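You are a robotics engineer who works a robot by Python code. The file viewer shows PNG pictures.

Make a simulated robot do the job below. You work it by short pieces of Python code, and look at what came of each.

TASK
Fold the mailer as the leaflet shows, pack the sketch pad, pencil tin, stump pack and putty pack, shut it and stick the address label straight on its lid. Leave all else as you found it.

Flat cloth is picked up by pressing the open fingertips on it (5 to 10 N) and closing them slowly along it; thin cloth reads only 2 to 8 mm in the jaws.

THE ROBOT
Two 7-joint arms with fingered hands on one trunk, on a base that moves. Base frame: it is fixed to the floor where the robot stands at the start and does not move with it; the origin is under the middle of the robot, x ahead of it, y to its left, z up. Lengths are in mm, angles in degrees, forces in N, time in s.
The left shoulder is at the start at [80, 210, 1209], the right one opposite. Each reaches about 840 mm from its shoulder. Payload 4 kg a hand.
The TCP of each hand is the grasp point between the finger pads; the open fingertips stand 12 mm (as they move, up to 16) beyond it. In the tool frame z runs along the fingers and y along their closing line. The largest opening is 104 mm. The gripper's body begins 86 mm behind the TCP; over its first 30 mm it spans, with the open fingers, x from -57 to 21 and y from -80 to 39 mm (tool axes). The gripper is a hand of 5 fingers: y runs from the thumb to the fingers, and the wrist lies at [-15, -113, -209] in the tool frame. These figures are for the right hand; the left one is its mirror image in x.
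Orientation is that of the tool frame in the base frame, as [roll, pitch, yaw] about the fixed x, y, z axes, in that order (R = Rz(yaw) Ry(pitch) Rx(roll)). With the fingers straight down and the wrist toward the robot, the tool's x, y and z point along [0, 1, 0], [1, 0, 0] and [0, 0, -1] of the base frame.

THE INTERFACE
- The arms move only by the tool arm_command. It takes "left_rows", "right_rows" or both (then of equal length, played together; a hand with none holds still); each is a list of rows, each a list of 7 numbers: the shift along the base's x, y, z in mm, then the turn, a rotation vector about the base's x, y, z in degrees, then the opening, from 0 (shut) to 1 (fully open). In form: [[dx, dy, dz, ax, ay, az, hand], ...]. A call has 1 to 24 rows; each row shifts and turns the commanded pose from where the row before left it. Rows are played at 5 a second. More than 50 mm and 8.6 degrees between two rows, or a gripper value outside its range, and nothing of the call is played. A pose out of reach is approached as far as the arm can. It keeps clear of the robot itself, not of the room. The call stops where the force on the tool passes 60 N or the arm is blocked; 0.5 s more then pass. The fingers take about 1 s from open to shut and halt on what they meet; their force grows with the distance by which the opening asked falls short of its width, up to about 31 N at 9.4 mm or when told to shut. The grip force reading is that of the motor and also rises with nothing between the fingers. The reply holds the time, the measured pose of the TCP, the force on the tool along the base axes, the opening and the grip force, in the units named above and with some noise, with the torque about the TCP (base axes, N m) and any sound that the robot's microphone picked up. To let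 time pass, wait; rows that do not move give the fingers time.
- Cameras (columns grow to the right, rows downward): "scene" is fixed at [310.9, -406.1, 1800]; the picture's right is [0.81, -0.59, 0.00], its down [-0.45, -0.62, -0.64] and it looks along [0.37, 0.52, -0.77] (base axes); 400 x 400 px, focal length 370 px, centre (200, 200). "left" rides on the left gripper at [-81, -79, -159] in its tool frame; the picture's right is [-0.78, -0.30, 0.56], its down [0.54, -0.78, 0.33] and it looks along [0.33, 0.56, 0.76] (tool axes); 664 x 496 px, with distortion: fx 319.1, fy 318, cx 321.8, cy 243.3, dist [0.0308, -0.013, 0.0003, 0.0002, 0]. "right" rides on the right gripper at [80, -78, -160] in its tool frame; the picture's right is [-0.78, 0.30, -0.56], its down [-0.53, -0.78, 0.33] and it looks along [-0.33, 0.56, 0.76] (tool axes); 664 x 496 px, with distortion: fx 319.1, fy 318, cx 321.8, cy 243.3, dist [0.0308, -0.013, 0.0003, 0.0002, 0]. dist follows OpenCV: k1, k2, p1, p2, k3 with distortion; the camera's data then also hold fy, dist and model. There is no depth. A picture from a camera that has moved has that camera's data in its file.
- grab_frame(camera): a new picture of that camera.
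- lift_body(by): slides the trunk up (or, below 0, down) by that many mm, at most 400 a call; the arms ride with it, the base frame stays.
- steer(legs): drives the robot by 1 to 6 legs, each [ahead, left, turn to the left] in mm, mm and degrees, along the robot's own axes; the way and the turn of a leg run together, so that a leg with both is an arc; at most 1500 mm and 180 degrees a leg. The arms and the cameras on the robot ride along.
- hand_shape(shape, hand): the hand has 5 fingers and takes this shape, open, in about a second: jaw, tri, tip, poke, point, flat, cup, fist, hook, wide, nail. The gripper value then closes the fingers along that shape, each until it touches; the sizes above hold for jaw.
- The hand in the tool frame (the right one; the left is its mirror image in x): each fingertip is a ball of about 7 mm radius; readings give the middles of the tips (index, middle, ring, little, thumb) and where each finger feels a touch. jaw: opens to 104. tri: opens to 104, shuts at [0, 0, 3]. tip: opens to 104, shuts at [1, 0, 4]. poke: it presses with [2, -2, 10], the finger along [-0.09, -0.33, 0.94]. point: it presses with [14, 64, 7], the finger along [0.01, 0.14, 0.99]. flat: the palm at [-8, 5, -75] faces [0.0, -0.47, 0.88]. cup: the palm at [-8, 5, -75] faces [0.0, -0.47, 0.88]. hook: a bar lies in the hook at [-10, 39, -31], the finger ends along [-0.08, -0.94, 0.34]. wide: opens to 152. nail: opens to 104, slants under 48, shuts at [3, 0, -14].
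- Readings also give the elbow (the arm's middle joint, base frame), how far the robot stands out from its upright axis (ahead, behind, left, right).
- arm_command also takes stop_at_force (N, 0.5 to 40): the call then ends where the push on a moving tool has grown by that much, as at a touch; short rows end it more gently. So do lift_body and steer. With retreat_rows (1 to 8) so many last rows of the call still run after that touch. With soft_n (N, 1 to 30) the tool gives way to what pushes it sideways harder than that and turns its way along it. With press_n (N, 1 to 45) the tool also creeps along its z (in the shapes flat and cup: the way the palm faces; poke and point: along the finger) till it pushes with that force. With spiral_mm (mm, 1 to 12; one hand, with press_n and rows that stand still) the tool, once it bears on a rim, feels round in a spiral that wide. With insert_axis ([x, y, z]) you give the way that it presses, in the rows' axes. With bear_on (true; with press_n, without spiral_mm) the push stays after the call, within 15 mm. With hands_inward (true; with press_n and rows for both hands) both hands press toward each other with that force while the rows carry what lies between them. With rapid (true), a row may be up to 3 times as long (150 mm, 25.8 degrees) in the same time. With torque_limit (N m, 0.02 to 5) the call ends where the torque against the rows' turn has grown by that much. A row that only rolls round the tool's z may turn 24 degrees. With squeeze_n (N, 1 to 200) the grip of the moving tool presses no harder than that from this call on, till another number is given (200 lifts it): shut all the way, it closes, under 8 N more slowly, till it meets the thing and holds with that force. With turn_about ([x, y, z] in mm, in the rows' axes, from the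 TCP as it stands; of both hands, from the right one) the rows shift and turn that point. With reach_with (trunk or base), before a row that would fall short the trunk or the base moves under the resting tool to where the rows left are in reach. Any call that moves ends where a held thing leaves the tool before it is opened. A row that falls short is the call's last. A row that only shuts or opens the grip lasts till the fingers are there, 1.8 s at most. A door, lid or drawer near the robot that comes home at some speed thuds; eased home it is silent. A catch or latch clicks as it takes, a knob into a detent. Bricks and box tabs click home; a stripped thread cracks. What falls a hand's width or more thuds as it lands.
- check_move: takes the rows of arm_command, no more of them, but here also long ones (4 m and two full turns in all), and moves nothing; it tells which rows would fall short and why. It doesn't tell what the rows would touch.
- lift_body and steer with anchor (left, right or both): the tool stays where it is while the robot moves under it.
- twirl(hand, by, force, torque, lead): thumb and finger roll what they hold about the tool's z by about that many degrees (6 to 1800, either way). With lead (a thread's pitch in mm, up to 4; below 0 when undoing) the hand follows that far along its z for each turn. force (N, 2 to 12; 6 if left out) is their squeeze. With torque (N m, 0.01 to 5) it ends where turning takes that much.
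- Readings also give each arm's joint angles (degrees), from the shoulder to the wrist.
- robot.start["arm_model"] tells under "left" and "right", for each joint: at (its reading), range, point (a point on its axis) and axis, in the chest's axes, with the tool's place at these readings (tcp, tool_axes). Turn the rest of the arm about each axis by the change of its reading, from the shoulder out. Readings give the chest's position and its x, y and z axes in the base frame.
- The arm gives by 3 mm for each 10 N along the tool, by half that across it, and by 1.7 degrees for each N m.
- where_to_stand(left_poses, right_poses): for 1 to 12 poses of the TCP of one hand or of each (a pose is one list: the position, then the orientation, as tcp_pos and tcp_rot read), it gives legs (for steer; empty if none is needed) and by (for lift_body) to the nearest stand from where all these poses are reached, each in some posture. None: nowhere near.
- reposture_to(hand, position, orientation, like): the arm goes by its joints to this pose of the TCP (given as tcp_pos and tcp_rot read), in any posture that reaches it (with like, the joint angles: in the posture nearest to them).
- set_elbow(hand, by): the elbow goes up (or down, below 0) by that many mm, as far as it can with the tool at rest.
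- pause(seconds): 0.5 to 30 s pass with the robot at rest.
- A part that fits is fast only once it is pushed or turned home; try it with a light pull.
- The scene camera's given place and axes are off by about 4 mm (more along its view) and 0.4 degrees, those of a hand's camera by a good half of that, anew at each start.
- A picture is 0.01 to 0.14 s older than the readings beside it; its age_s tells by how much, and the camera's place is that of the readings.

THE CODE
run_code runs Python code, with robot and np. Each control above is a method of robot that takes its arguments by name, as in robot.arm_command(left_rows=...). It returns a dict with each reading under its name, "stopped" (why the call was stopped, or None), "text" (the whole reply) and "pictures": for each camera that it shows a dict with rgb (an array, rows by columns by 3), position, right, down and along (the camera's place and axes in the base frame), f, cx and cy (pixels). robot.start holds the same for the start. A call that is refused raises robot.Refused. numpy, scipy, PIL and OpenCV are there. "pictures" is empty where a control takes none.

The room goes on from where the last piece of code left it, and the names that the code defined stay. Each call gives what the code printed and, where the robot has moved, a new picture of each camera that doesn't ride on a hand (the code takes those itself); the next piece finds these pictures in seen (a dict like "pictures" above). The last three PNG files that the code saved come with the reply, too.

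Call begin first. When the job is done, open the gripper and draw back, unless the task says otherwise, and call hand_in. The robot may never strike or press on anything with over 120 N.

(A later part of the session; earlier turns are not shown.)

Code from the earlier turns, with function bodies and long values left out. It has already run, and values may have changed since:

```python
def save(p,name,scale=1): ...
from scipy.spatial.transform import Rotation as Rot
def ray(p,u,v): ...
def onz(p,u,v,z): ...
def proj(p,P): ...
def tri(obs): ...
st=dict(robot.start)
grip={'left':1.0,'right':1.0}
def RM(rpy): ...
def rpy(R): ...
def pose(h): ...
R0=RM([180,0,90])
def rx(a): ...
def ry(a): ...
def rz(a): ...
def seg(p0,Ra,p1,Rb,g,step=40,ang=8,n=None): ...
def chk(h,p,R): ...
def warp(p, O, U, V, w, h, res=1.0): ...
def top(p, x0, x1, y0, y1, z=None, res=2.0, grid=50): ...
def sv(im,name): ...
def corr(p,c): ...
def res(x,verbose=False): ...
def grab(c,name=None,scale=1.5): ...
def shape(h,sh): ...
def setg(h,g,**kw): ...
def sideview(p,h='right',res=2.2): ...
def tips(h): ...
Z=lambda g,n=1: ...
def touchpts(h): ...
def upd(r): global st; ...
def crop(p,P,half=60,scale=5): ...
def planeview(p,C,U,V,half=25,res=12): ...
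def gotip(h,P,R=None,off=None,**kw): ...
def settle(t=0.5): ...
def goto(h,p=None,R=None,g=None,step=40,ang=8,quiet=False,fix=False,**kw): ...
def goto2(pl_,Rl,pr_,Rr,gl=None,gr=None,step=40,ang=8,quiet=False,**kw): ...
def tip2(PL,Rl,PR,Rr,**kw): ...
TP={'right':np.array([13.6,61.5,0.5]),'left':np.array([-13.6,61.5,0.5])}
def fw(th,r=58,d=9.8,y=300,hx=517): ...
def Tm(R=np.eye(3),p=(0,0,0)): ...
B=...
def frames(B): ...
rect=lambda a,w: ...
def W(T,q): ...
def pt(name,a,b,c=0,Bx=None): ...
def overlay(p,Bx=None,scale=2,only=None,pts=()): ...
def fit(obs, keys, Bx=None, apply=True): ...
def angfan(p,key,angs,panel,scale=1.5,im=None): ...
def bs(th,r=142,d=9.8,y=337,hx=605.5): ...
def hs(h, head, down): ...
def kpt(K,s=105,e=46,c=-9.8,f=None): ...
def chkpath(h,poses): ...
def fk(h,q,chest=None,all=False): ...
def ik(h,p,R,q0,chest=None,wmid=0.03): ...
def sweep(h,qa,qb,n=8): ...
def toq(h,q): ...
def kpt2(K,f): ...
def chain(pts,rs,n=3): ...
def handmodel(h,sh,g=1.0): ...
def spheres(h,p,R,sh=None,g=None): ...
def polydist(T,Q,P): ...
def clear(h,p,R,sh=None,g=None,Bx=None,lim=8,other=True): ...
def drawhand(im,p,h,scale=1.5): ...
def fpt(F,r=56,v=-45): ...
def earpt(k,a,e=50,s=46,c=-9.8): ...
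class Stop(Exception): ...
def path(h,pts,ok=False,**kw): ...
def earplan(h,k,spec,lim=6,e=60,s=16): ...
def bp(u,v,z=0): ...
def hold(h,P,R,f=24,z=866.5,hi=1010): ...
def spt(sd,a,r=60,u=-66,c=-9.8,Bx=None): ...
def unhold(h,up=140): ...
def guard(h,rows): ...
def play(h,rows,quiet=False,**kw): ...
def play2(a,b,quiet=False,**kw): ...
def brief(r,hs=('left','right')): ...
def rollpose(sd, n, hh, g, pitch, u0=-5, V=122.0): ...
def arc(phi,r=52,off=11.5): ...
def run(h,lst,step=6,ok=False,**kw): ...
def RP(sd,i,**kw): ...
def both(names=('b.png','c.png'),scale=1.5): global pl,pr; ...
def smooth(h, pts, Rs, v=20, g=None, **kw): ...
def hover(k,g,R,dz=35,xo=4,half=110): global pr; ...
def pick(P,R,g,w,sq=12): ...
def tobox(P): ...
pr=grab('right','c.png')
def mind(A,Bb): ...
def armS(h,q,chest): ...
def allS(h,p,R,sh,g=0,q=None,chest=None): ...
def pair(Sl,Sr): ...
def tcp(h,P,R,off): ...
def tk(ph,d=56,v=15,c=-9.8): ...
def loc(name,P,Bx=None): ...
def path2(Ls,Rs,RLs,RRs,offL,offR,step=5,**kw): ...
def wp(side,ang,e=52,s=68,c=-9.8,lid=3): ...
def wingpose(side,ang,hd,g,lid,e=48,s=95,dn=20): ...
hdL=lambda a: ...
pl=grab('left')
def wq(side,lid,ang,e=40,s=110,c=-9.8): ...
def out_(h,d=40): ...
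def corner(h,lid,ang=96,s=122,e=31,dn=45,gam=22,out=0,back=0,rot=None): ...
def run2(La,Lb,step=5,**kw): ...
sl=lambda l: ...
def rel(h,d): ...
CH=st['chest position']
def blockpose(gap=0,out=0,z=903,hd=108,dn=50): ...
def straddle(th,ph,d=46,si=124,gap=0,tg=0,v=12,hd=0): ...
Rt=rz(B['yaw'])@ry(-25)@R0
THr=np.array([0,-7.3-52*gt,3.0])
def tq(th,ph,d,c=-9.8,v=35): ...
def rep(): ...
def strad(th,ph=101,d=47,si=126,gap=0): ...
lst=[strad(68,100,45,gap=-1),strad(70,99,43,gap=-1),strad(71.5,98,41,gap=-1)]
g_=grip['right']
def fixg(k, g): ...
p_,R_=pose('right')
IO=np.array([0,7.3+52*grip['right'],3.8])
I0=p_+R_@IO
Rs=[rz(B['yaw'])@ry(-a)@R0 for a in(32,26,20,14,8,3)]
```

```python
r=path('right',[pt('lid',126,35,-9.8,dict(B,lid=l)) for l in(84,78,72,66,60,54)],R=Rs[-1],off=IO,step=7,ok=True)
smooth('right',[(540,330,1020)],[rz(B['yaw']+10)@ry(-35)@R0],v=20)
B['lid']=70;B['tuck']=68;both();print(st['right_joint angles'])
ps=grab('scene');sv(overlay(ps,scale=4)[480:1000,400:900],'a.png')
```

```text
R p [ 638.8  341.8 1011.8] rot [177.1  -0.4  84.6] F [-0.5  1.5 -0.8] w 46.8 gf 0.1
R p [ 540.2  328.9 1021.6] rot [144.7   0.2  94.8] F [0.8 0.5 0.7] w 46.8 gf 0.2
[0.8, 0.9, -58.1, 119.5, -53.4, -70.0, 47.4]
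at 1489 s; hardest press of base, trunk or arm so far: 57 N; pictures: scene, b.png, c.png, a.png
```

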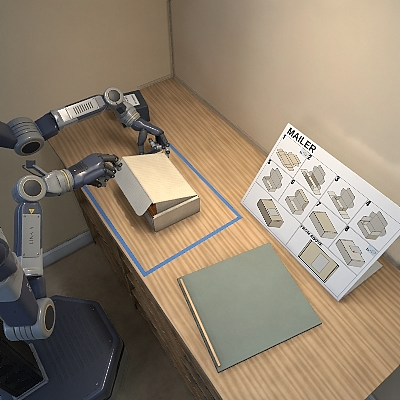

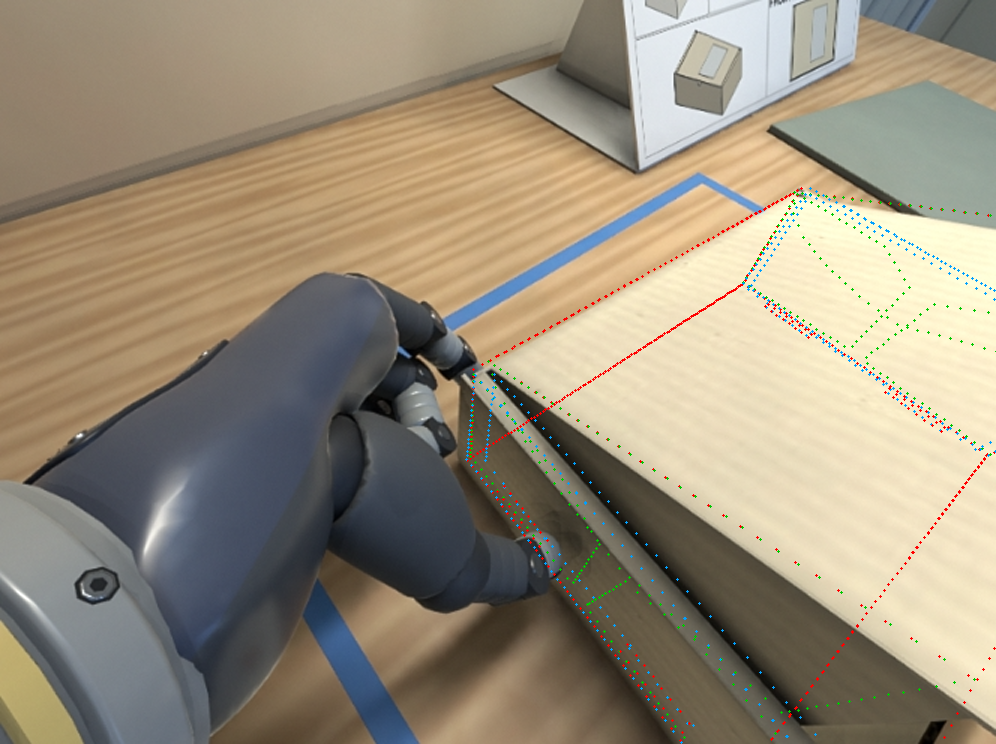

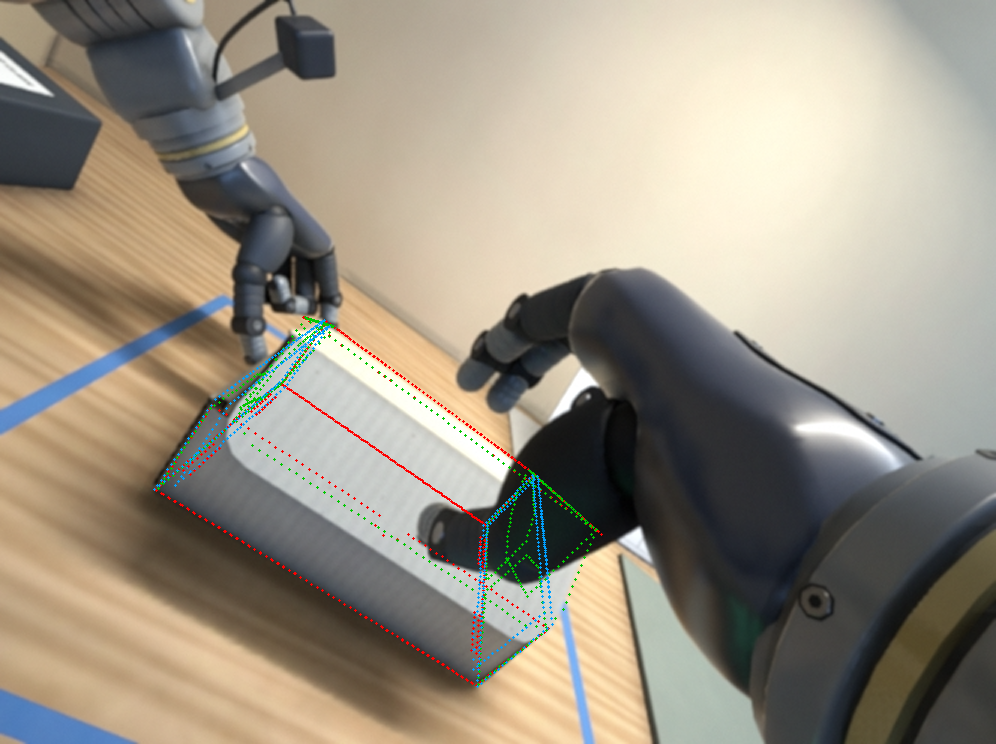

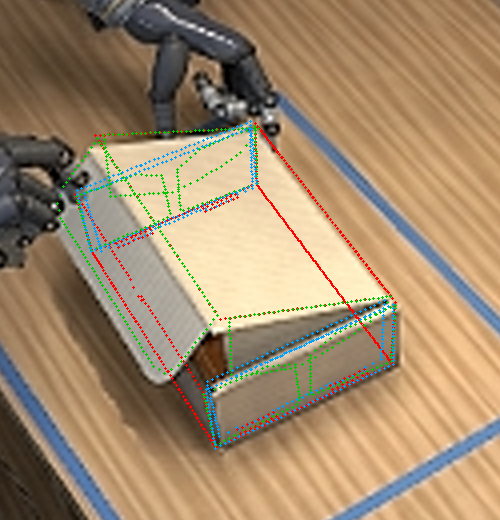

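```python
obs=[(pr,1.5,'F',(71,-118,0),(218,403)),(pr,1.5,'F',(0,-118,-3),(157,489)),(pr,1.5,'F',(0,118,-3),(478,685)),(pr,1.5,'tuck',(62,100,-2),(230,445)),(pr,1.5,'tuck',(62,-100,-2),(533,642)),(pr,1.5,'tuck',(0,106,-2),(300,345)),
(pl,1.5,'lid',(-2,108,-2),(488,370)),(pl,1.5,'K',(0,117,-3),(466,462)),(pl,1.5,'lid',(144,109,0),(940,716))]
fit(obs,['x','y','yaw','lid','tuck'])
sv(overlay(pr,scale=1.5),'c.png')
Rl_=hs('right',85+B['yaw'],22)
def under(th,ph,v=-90,d=52,c=7): return pt('tuck',d,v,c,dict(B,lid=th,tuck=ph))
q0=np.array(st['right_joint angles']);ps_=[]
th0,ph0=B['lid'],B['tuck']
for th,ph,v,c in((th0,ph0,-140,11),(th0,ph0,-90,11),(60,ph0-8,-90,7),(44,ph0-8,-90,7)):
    p_=tcp('right',under(th,ph,v,c=c),Rl_,TP);q0,e=ik('right',p_,Rl_,q0,CH);ps_.append((p_,Rl_))
    print(th,p_.round(),q0.round(),round(e,1),clear('right',p_,Rl_,'point',1,dict(B,lid=th,tuck=ph),other=False))
chkpath('right',[((540,170,1030),rz(30)@ry(-30)@R0),(ps_[0][0]+[0,0,70],Rl_)]+ps_)
```

```text
{'x': 676.1, 'y': 305.4, 'yaw': -3.4, 'lid': 75.3, 'tuck': 66.1} err [7.5 6.8 1.  7.1 0.7 5.5 6.2 1.6 6.8]
75.33394599072649 [517. 175. 914.] [ 23. -15.   7. 101.  75. -72. -12.] 0.0 []
75.33394599072649 [520. 224. 914.] [ 11. -18.   6. 103.  74. -58.  -9.] 0.0 [('index', 'F', -3), ('index', 'tuck', -5)]
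60 [520. 224. 968.] [  1. -18.  13. 113.  70. -59.   4.] 0.0 [('index', 'tuck', -7)]
44 [ 542.  223. 1014.] [-10. -11.  23. 117.  64. -64.  16.] 0.0 [('index', 'tuck', -6)]
every row is in reach
right
at 1489 s; hardest press of base, trunk or arm so far: 57 N; pictures: scene, c.png
```

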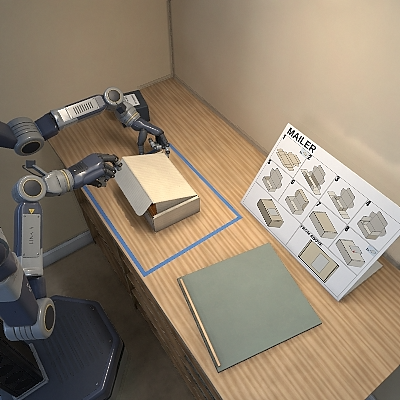

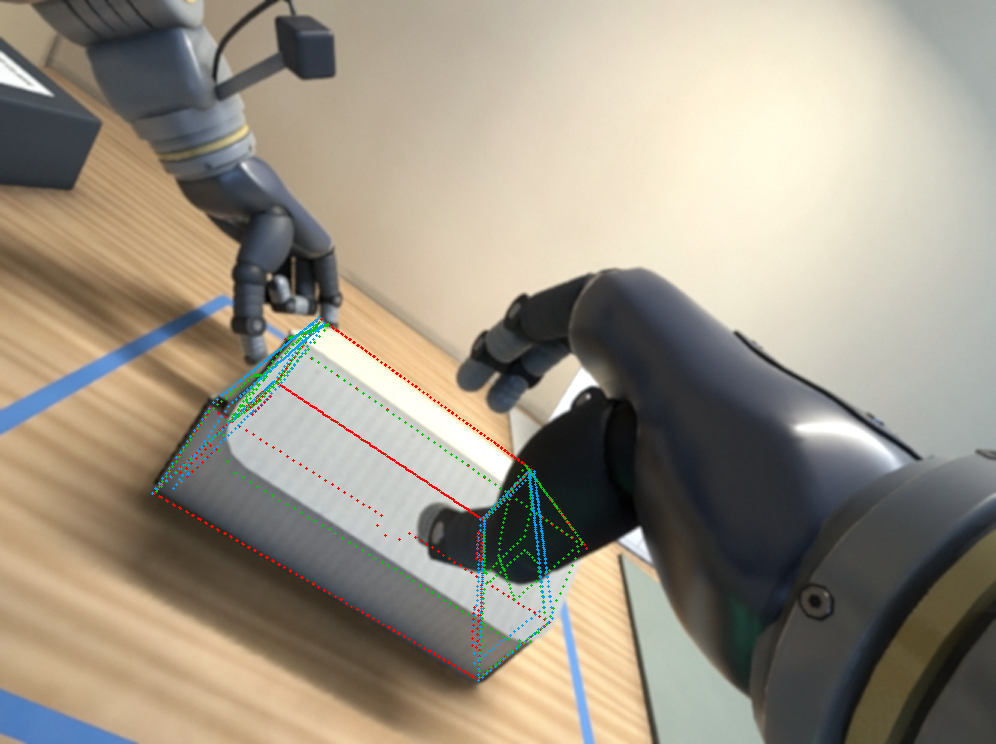

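```python
B['yaw']=-4.2
Rl_=hs('right',95+B['yaw'],14)
q0=np.array(st['right_joint angles']);ps_=[]
for th,ph,v,d,c in((th0,ph0,-140,64,11),(th0,ph0,-86,64,11),(60,ph0-8,-86,58,8),(44,ph0-8,-86,56,8)):
    p_=tcp('right',under(th,ph,v,d,c),Rl_,TP);q0,e=ik('right',p_,Rl_,q0,CH);ps_.append((p_,Rl_))
    print(th,p_.round(),q0.round(),round(e,1),(p_+Rl_@[-15,-113,-209]).round(),clear('right',p_,Rl_,'point',1,dict(B,lid=th,tuck=ph),other=False))
smooth('right',[(560,150,1040)],[rz(30)@ry(-25)@R0],v=25)
shape('right','point')
chkpath('right',[(ps_[0][0]+[0,-10,70],Rl_)]+ps_)
smooth('right',[ps_[0][0]+[0,-10,70],ps_[0][0]],[Rl_,Rl_],v=20)
both();print(st['right_joint angles'],tobox(tips('right')[0]))
```

```text
75.33394599072649 [508. 168. 904.] [ 18.  -7.  15.  88.  81. -85. -17.] 0.0 [397. -40. 940.] []
75.33394599072649 [511. 222. 904.] [ -1. -12.  20.  92.  86. -70. -15.] 0.0 [401.  14. 940.] [('index', 'F', 5), ('index', 'tuck', -2)]
60 [514. 222. 964.] [-17. -14.  33. 103.  85. -68.  -3.] 0.0 [ 404.   14. 1000.] [('index', 'tuck', -4)]
44 [ 537.  220. 1012.] [-30.  -7.  48. 107.  80. -72.   8.] 0.0 [ 427.   12. 1048.] [('index', 'tuck', -3)]
R p [ 558.7  151.9 1037.6] rot [155.   0. 120.] F [-0.4 -0.1 -0.1] w 46.8 gf 0.0
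every row is in reach
right 
R p [508.2 167.7 905.6] rot [-178.9  -76.1   90.2] F [ 0.9 -0.5 -1. ] w 0.1 gf 0.0
[35.4, -6.8, 0.6, 88.8, 79.0, -87.8, -16.2] [ -96.1 -140.3   66.1]
at 1502 s; hardest press of base, trunk or arm so far: 57 N; pictures: scene, b.png, c.png
```

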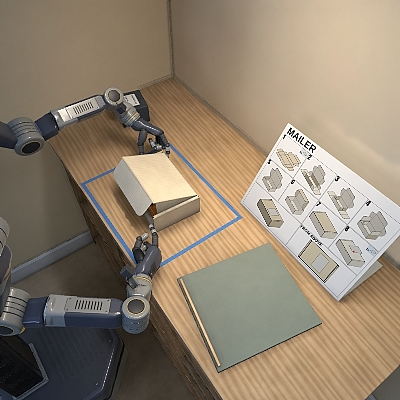

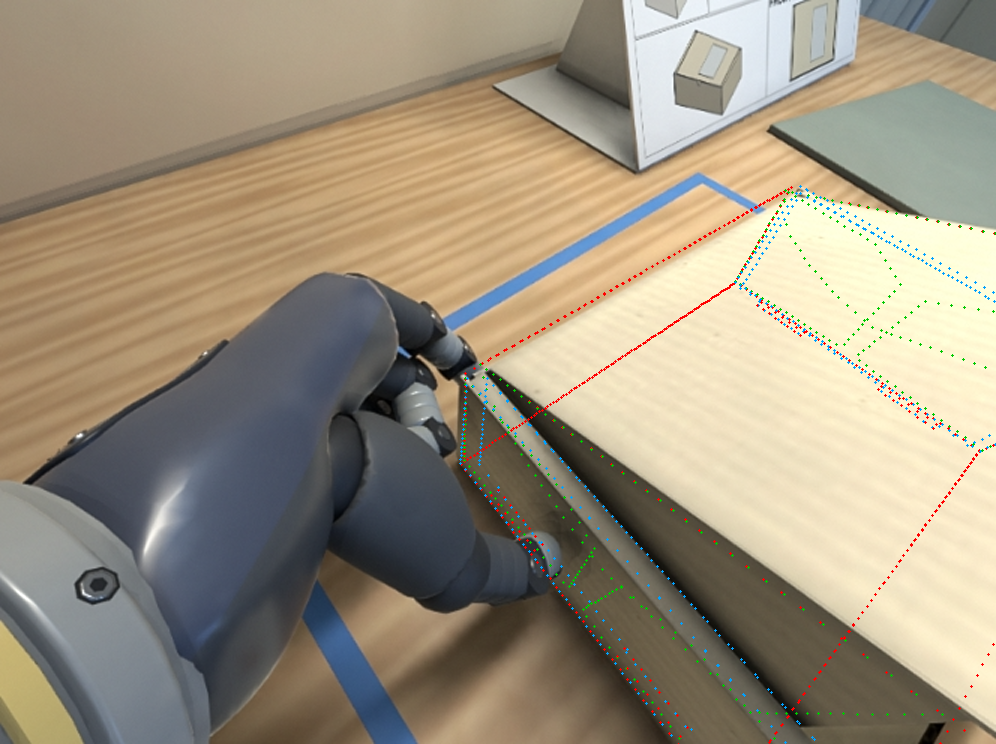

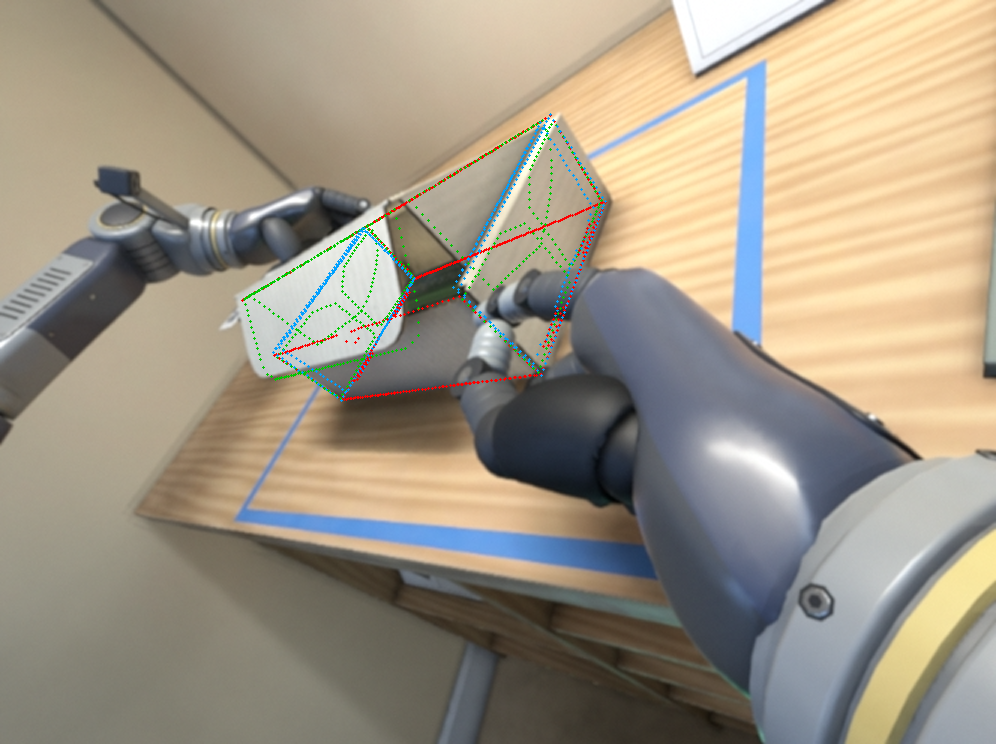

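```python
B['tuck']=58;ph0=58
path('right',[under(th0,ph0,-135,57,14),under(th0,ph0,-84,57,14)],R=Rl_,step=5,stop_at_force=3)
r=path('right',[under(t,np.interp(t,[60,75],[50,56]),-84,54,8) for t in(74,70,66,62,58,54,50,46,42)],R=Rl_,step=5,ok=True,stop_at_force=4)
B['lid']=43;B['tuck']=50;both();rep()
```

```text
R p [511.5 224.  911.6] rot [178.6 -76.   92.2] F [-0.5  0.2 -0.1] w 0.1 gf 0.1
R p [ 541.   221.9 1023.9] rot [-179.1  -76.2   89.8] F [ 1.1 -0.2 -1.5] w 0.1 gf 0.1
    right_touch: [[20.6, 58.1, -14.5], -, -, -, -]
L None [-0.27, 0.21, 0.13]
R [(0, array([191. , -98.8,  36.5]))] [-0.21, 0.35, -1.1]
at 1513 s; hardest press of base, trunk or arm so far: 57 N; pictures: scene, b.png, c.png
```

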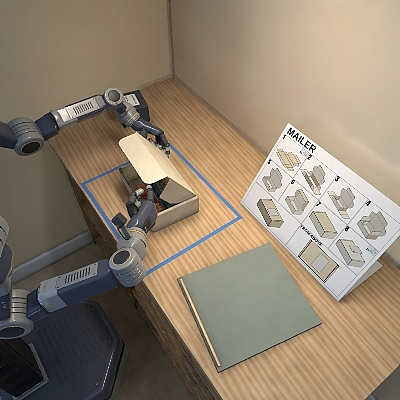

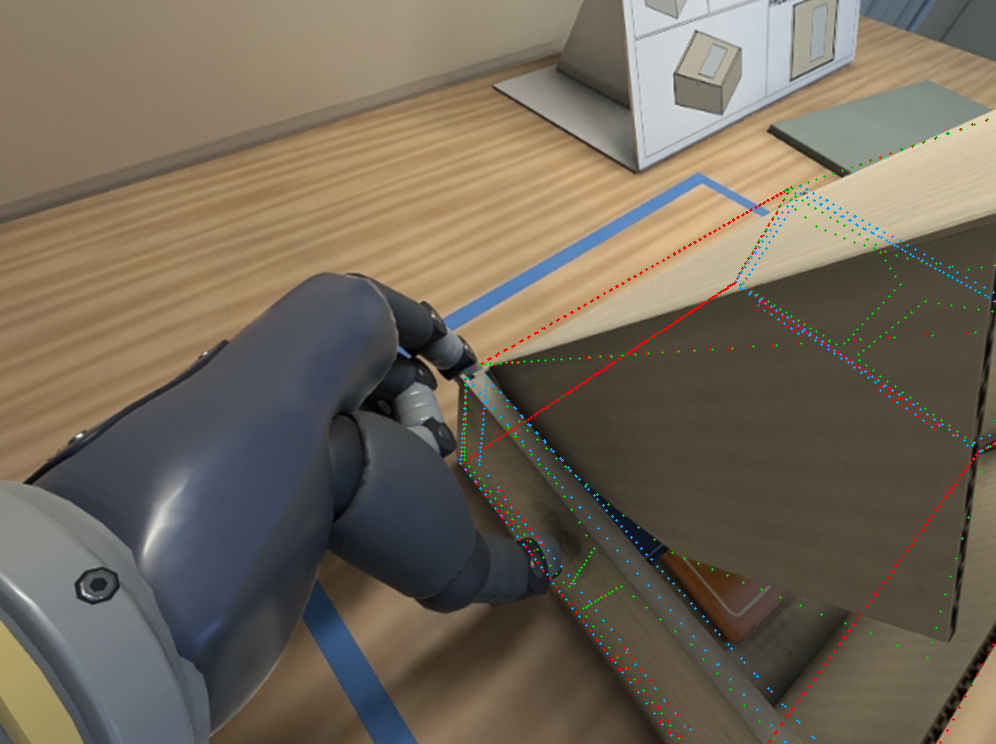

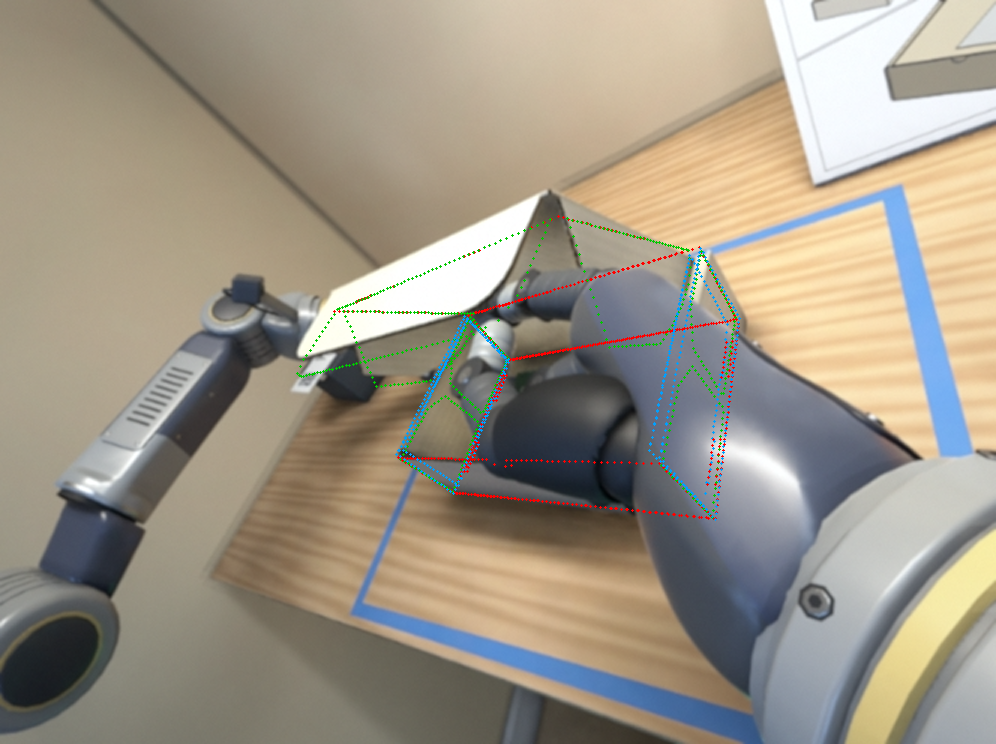

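```python
path('right',[under(t,52,-84,56,9) for t in(46,50,54,57)],R=Rl_,step=6,quiet=True)
print(touchpts('right'))
path('right',[under(57,52,-150,56,12)],R=Rl_,step=8,quiet=True)
B['lid']=46;B['tuck']=55
pr=grab('right');sv(overlay(pr,scale=1.5),'a.png')
p_=pose('right')[0]
smooth('right',[p_+[20,-10,70],(580,180,1090)],[Rl_,rz(30)@ry(-25)@R0],v=22)
shape('right','tri');play('right',Z(0.46,2),quiet=True)
Rt=rz(B['yaw'])@ry(-27)@R0
smooth('right',[(605,340,1085)],[Rt],v=22)
both();print(st['right_joint angles'])
```

```text
None
R p [ 579.4  181.4 1089.1] rot [154.9  -0.3 120. ] F [-0.5  0.2 -0.3] w 96.0 gf 0.0
R p [ 605.   339.4 1083.9] rot [152.9   0.1  85.9] F [-0.1  0.   0. ] w 47.7 gf 0.0
[-17.5, 34.2, -39.4, 109.1, -33.2, -98.4, 46.1]
at 1533 s; hardest press of base, trunk or arm so far: 57 N; pictures: scene, a.png, b.png, c.png
```

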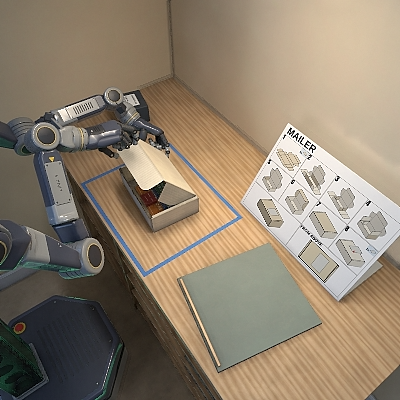

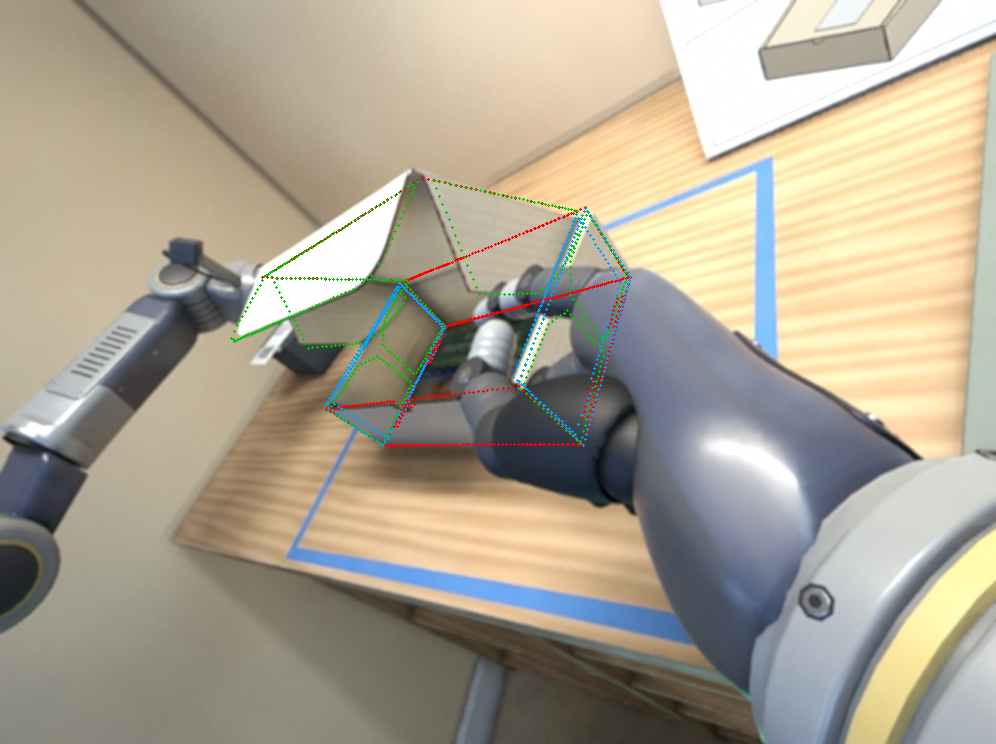

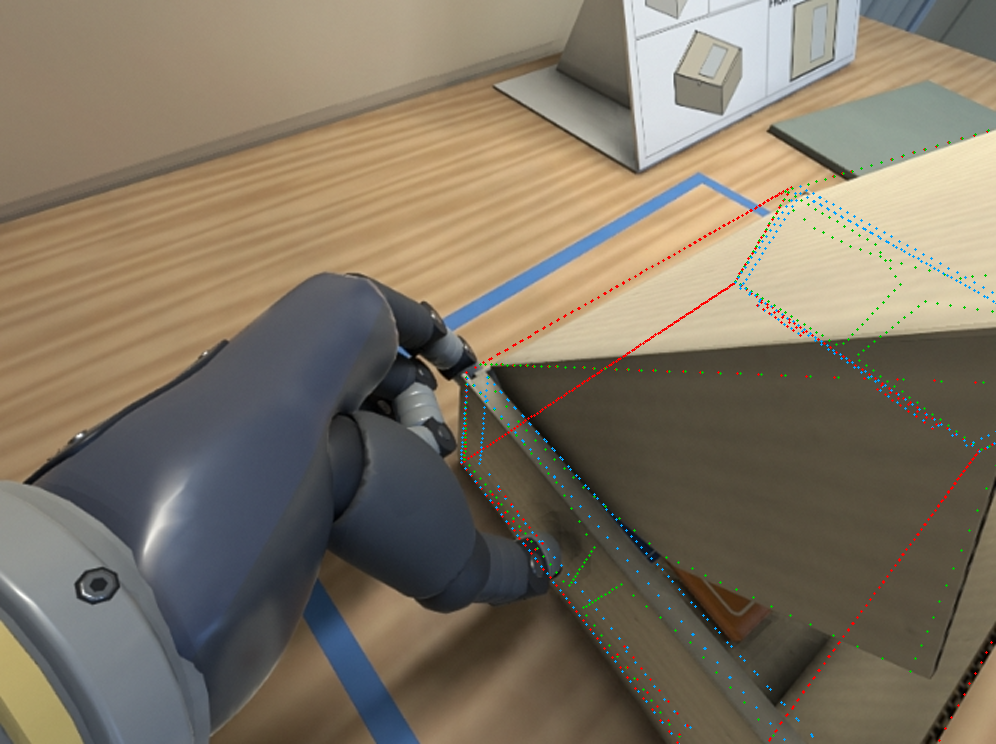

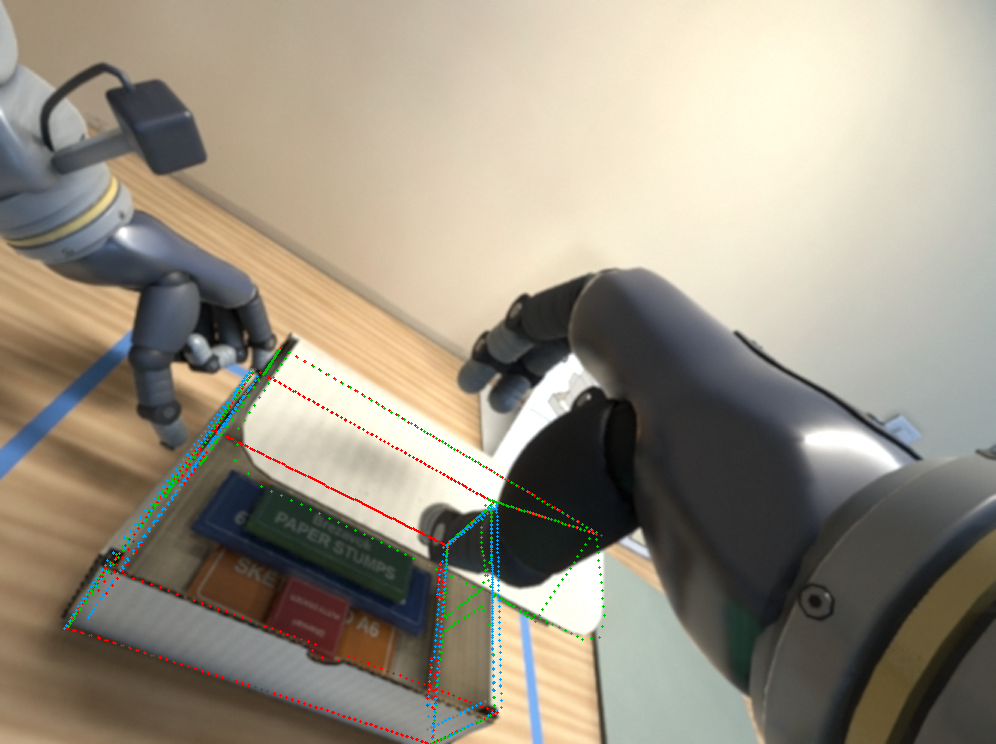

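```python
B['yaw']=-4.5;B['x']=675.5;B['y']=305
gt=0.46;wt=7.3+52*gt;THr=np.array([0,-wt,3.0]);IO=np.array([0,wt,3.8])
from scipy.optimize import brentq
def strad2(th,ph,d,gap=-1,tg=-0.8,v=35):
    f=lambda si:straddle(th,ph,d=d,si=si,gap=gap,tg=tg,v=v)[2]-gt
    si=brentq(f,60,150);p_,R_,g=straddle(th,ph,d=d,si=si,gap=gap,tg=tg,v=v);return p_,R_,gt
plan=[(58,100,47,2),(62,101,47,-1),(66,101,46,-1),(71,100,44,-1),(76,98,36,-1),(80,96,27,-1),(83,94,20,-1)]
for k in plan:
    p_,R_,g=strad2(*k);Bx=dict(B,lid=k[0],tuck=k[1]);print(k,p_.round(),Rot.from_matrix(R_).as_euler('xyz',degrees=True).round(),tobox(p_+R_@THr),clear('right',p_,R_,'tri',gt,Bx,other=False,lim=4))
Rt=strad2(*plan[0])[1]
smooth('right',[tq(43,54,55,-30)-Rt@THr],[Rt],v=15)
seq=[(43,54,55,-12),(46,57,55,-9.8),(50,60,55,-9.8),(53,65,54,-9.8),(55,72,53,-9.8),(57,80,51,-9.8),(57.5,85,50,-9.8),(58,90,49,-9.8),(58,95,48,-9.3),(58,100,47,-9)]
r=path('right',[tq(*k) for k in seq],R=Rt,off=THr,step=3.5,ok=True,stop_at_force=8)
B['lid']=58;B['tuck']=98;both();rep()
```

```text
(58, 100, 47, 2) [631. 344. 997.] [142.   0.  85.] [-70.6  35.  122.9] [('index', 'lid', 2), ('middle', 'lid', 1), ('thumb', 'tuck', -1)]
(62, 101, 47, -1) [630. 344. 984.] [146.   0.  86.] [-72.9  35.  111.6] [('index', 'lid', -1), ('middle', 'lid', -2), ('thumb', 'tuck', -1)]
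(66, 101, 46, -1) [627. 344. 975.] [144.   0.  85.] [-74.9  35.  101.6] [('index', 'lid', -1), ('middle', 'lid', -2), ('thumb', 'tuck', -1)]
(71, 100, 44, -1) [624. 344. 964.] [143.   0.  86.] [-77.1  35.   90. ] [('index', 'lid', -1), ('middle', 'lid', -2), ('thumb', 'tuck', -1)]
(76, 98, 36, -1) [626. 344. 955.] [150.   0.  86.] [-78.1  35.   84.4] [('index', 'lid', -1), ('middle', 'lid', -2), ('thumb', 'tuck', -1)]
(80, 96, 27, -1) [627. 344. 950.] [157.   0.  86.] [-78.6  35.   82.5] [('index', 'lid', -1), ('middle', 'lid', -2), ('thumb', 'F', 4), ('thumb', 'tuck', -1)]
(83, 94, 20, -1) [628. 344. 946.] [162.   0.  86.] [-79.   35.   81.4] [('index', 'lid', -1), ('middle', 'lid', -2), ('thumb', 'F', 3), ('thumb', 'tuck', -1)]
R p [ 629.1  343.3 1091.6] rot [142.3   0.3  85.7] F [ 1.   0.4 -0.2] w 47.7 gf 0.1
R p [631.5 346.  996.2] rot [142.2   0.   85.7] F [-2.2  0.   0.6] w 48.5 gf 0.0
    left_touch: [[-2.1, 34.5, 5.8], -, -, -, -] / right_touch: [-, -, -, -, [-2.1, -31.9, 10.2]]
L [(0, [769.4, 401.9, 901.6])] [1.92, 0.22, 0.11]
R [(4, array([50.4, 35.2,  0. ]))] [-2.76, 0.23, 0.88]
at 1543 s; hardest press of base, trunk or arm so far: 57 N; pictures: scene, b.png, c.png
```

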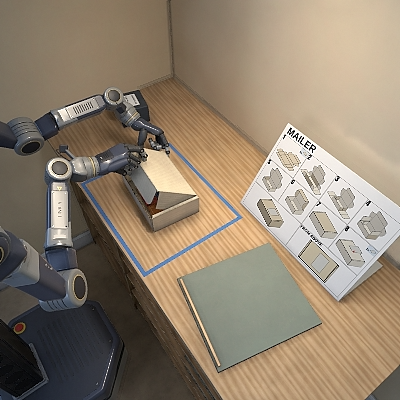

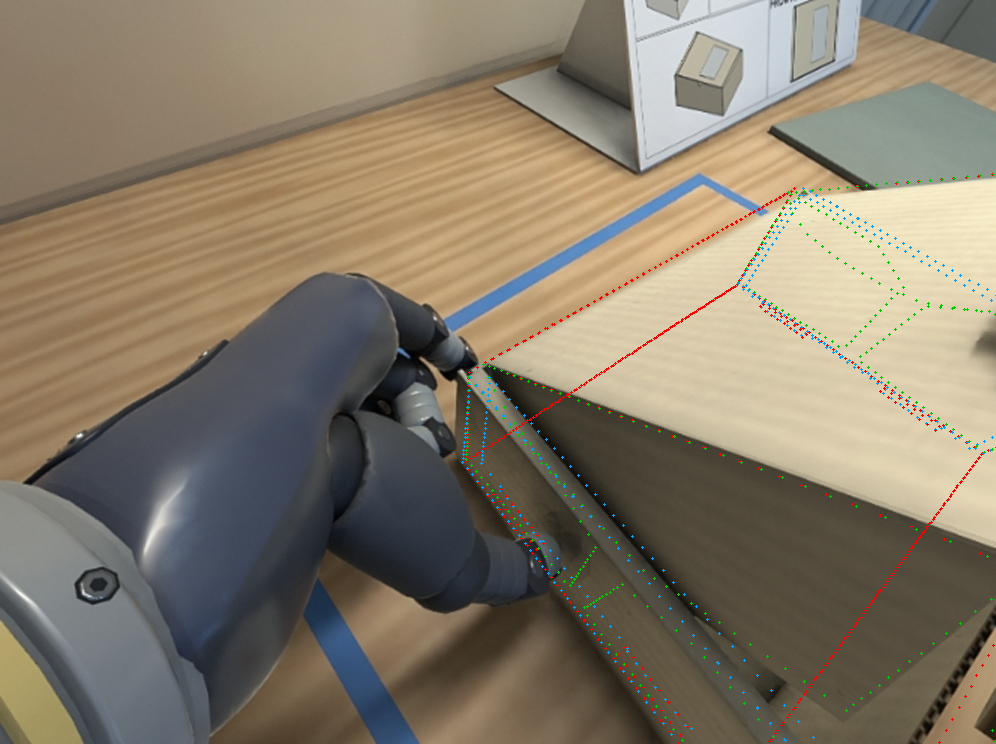

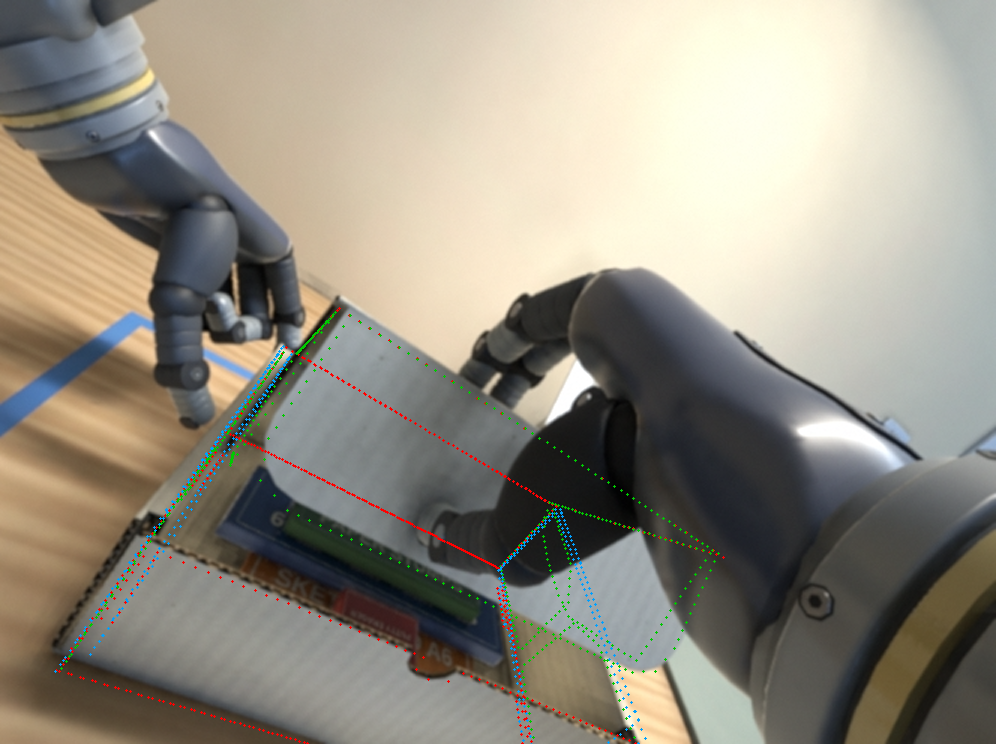

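```python
B['x']+=1.0;B['yaw']-=0.4
r=run('right',[strad2(*k) for k in plan[1:4]],step=3,ok=True,stop_at_force=7)
B['lid']=71;pr=grab('right');sv(overlay(pr,scale=1.5),'a.png');rep()
if not r['stopped']:
    r=run('right',[strad2(*k) for k in plan[4:]],step=3,ok=True,stop_at_force=9)
    B['lid']=83;B['tuck']=93
both();rep()
```

```text
R p [624.  343.3 966.3] rot [142.8  -0.1  84.9] F [-2.5  0.6  1. ] w 48.0 gf 0.0
    left_touch: [[-2.0, 34.1, 4.6], -, -, -, -] / right_touch: [[7.7, 25.6, 7.3], [-8.8, 26.0, 6.1], -, -, [0.2, -28.9, 8.7]]
L [(0, [769.6, 402.7, 903.3])] [2.08, 0.03, -0.51]
R [(0, array([124.6,  41.2,  -3.9])), (1, array([125.5,  24.7,  -4.7])), (4, array([43.6, 34. , -4. ]))] [-2.48, -0.19, 0.36]
R p [627.9 342.8 946.7] rot [161.5   0.1  84.8] F [-2.9  0.3  4.2] w 47.2 gf 0.1
    left_touch: [[-2.2, 32.9, 5.6], -, -, -, -] / right_touch: [-, [-8.1, 28.9, 11.3], -, -, [2.3, -29.7, 7.9]]
L [(0, [769.1, 403.5, 901.9])] [1.46, 0.15, -0.32]
R [(1, array([104.9,  25.1,  -0.7])), (4, array([25. , 36.2, -6.3]))] [-3.24, 0.11, 4.84]
at 1550 s; hardest press of base, trunk or arm so far: 57 N; pictures: scene, a.png, b.png, c.png
```

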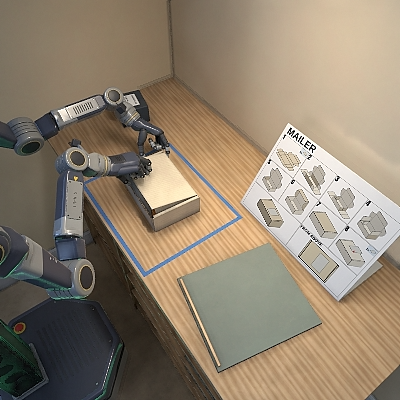

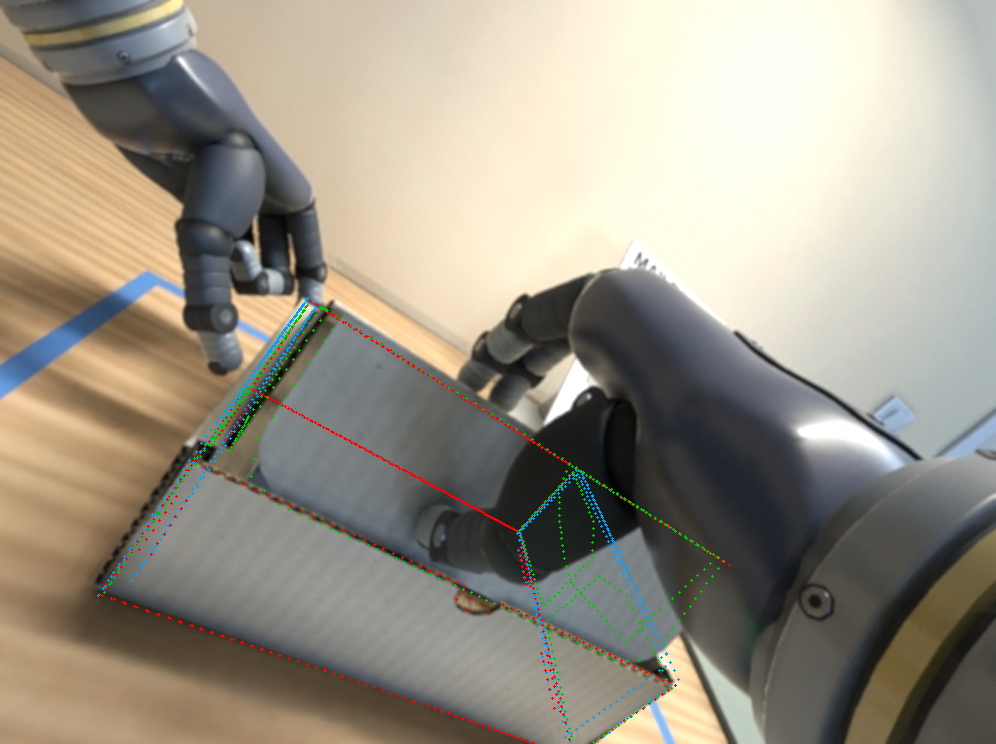

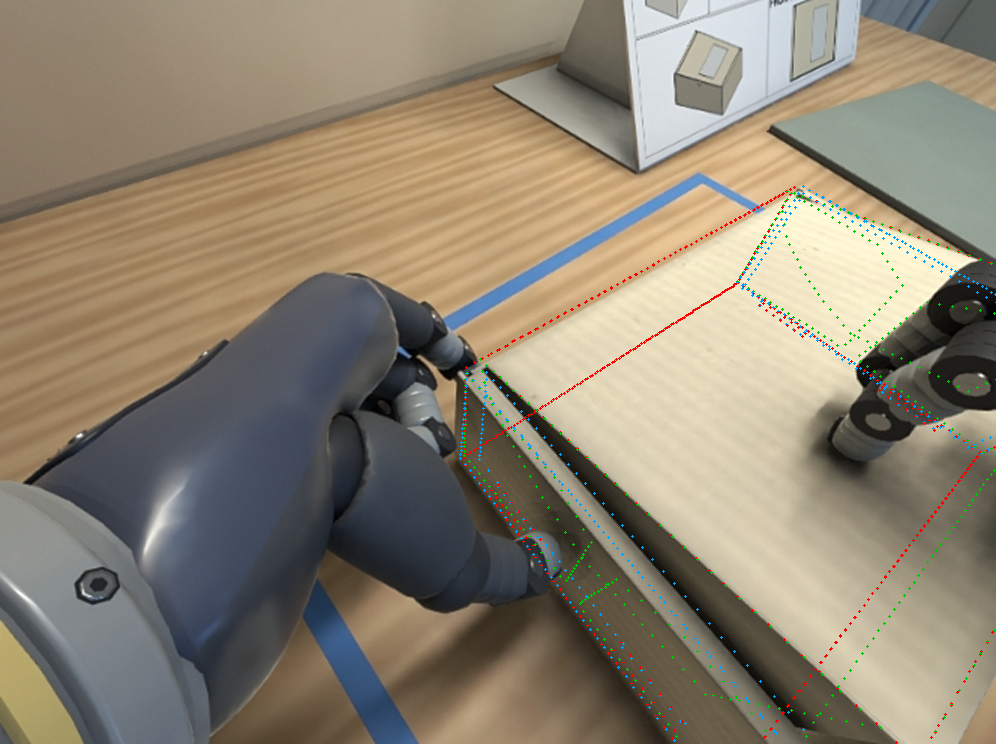

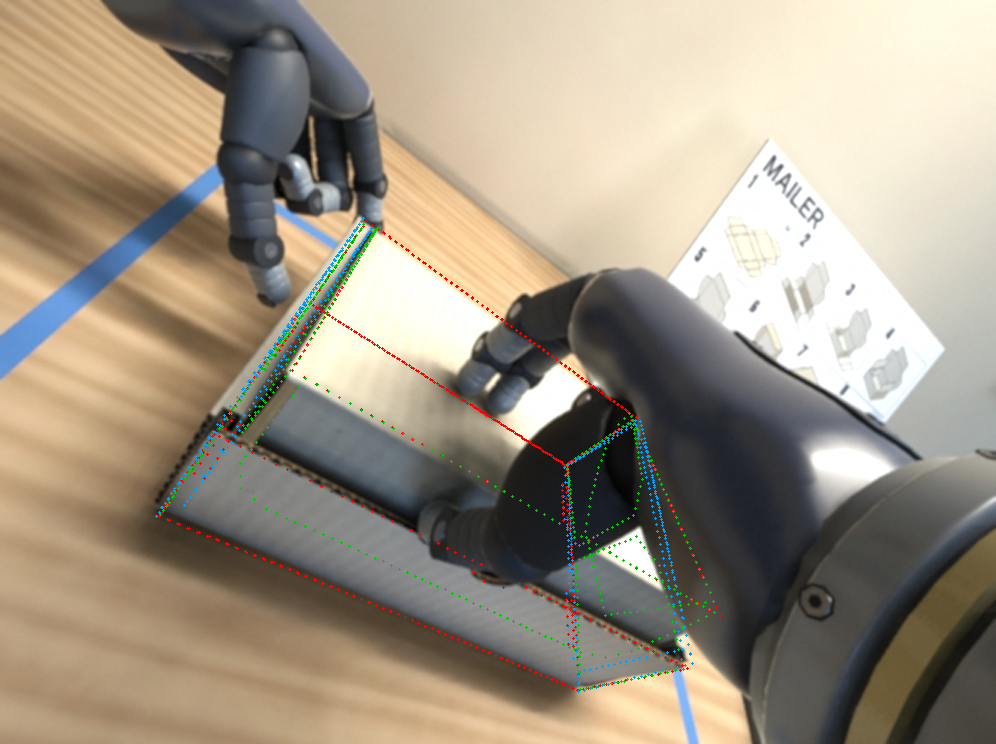

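```python
p_,R_=pose('right');I0=p_+R_@IO;print(loc('lid',I0))
Rs=[rz(B['yaw'])@ry(-a)@R0 for a in(14,9,4,0,0,0)]
Is=[I0,I0,pt('lid',108,33,-9),pt('lid',116,28,-9.3),pt('lid',126,22,-9.5),pt('lid',134,16,-9.5)]
r=path('right',Is,R=Rs,off=IO,step=4,ok=True);settle(0.5);rep()
r=path('right',[pt('lid',134,16,-9.5,dict(B,lid=l)) for l in(85,87,89,91,93,95,96.5)],R=Rs[-1],off=IO,step=2.5,ok=True,stop_at_force=8)
B['lid']=93;B['tuck']=87;both();rep();print(pose('right')[0],tips('right')[:2],touchpts('right'));print(r['text'][-400:])
```

```text
[107.5  33.6  -8.9]
R p [602.7 328.8 959. ] rot [-179.9    0.    85.3] F [ 0.2 -0.7  0.3] w 48.1 gf 0.1
L None [0.03, -0.1, -0.08]
R [] [0.49, 0.17, -0.1]
R p [595.3 326.6 934.2] rot [179.9   0.   85.3] F [ 0.4 -1.8  4.2] w 45.9 gf 0.1
    right_touch: [[12.5, 32.4, 11.9], [-12.7, 30.1, 11.6], -, -, -]
L None [-0.33, -0.13, 0.02]
R [(0, array([134.4,  27. ,   2.6])), (1, array([136.3,   2.4,   3.5]))] [0.16, -0.74, 4.42]
[595.4 326.8 934.1] [[626.1 332.8 930.5]
 [625.3 315.4 929.7]] [(0, [627.9, 336.3, 923.1]), (1, [623.9, 311.9, 922.2])]
8.0, 117.2, 988.4]
right joints allow a turn about the tool's z of: [150.0, -220.0]
trunk travel left (down, up): [-636.0, 204.0]
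robot x, y, heading: [117.0, 311.2, 0.2]
stands out: [690.0, 270.0, 353.0, 285.0]
chest position: [121.1, 312.3, 1259.8]
chest axes: [[1.0, 0.0022, -0.0023], [-0.0022, 1.0, -0.0004], [0.0023, 0.0004, 1.0]]
hardest press of base, trunk or arm so far: 57 N
stops so far: 1
at 1558 s; hardest press of base, trunk or arm so far: 57 N; pictures: scene, b.png, c.png
```

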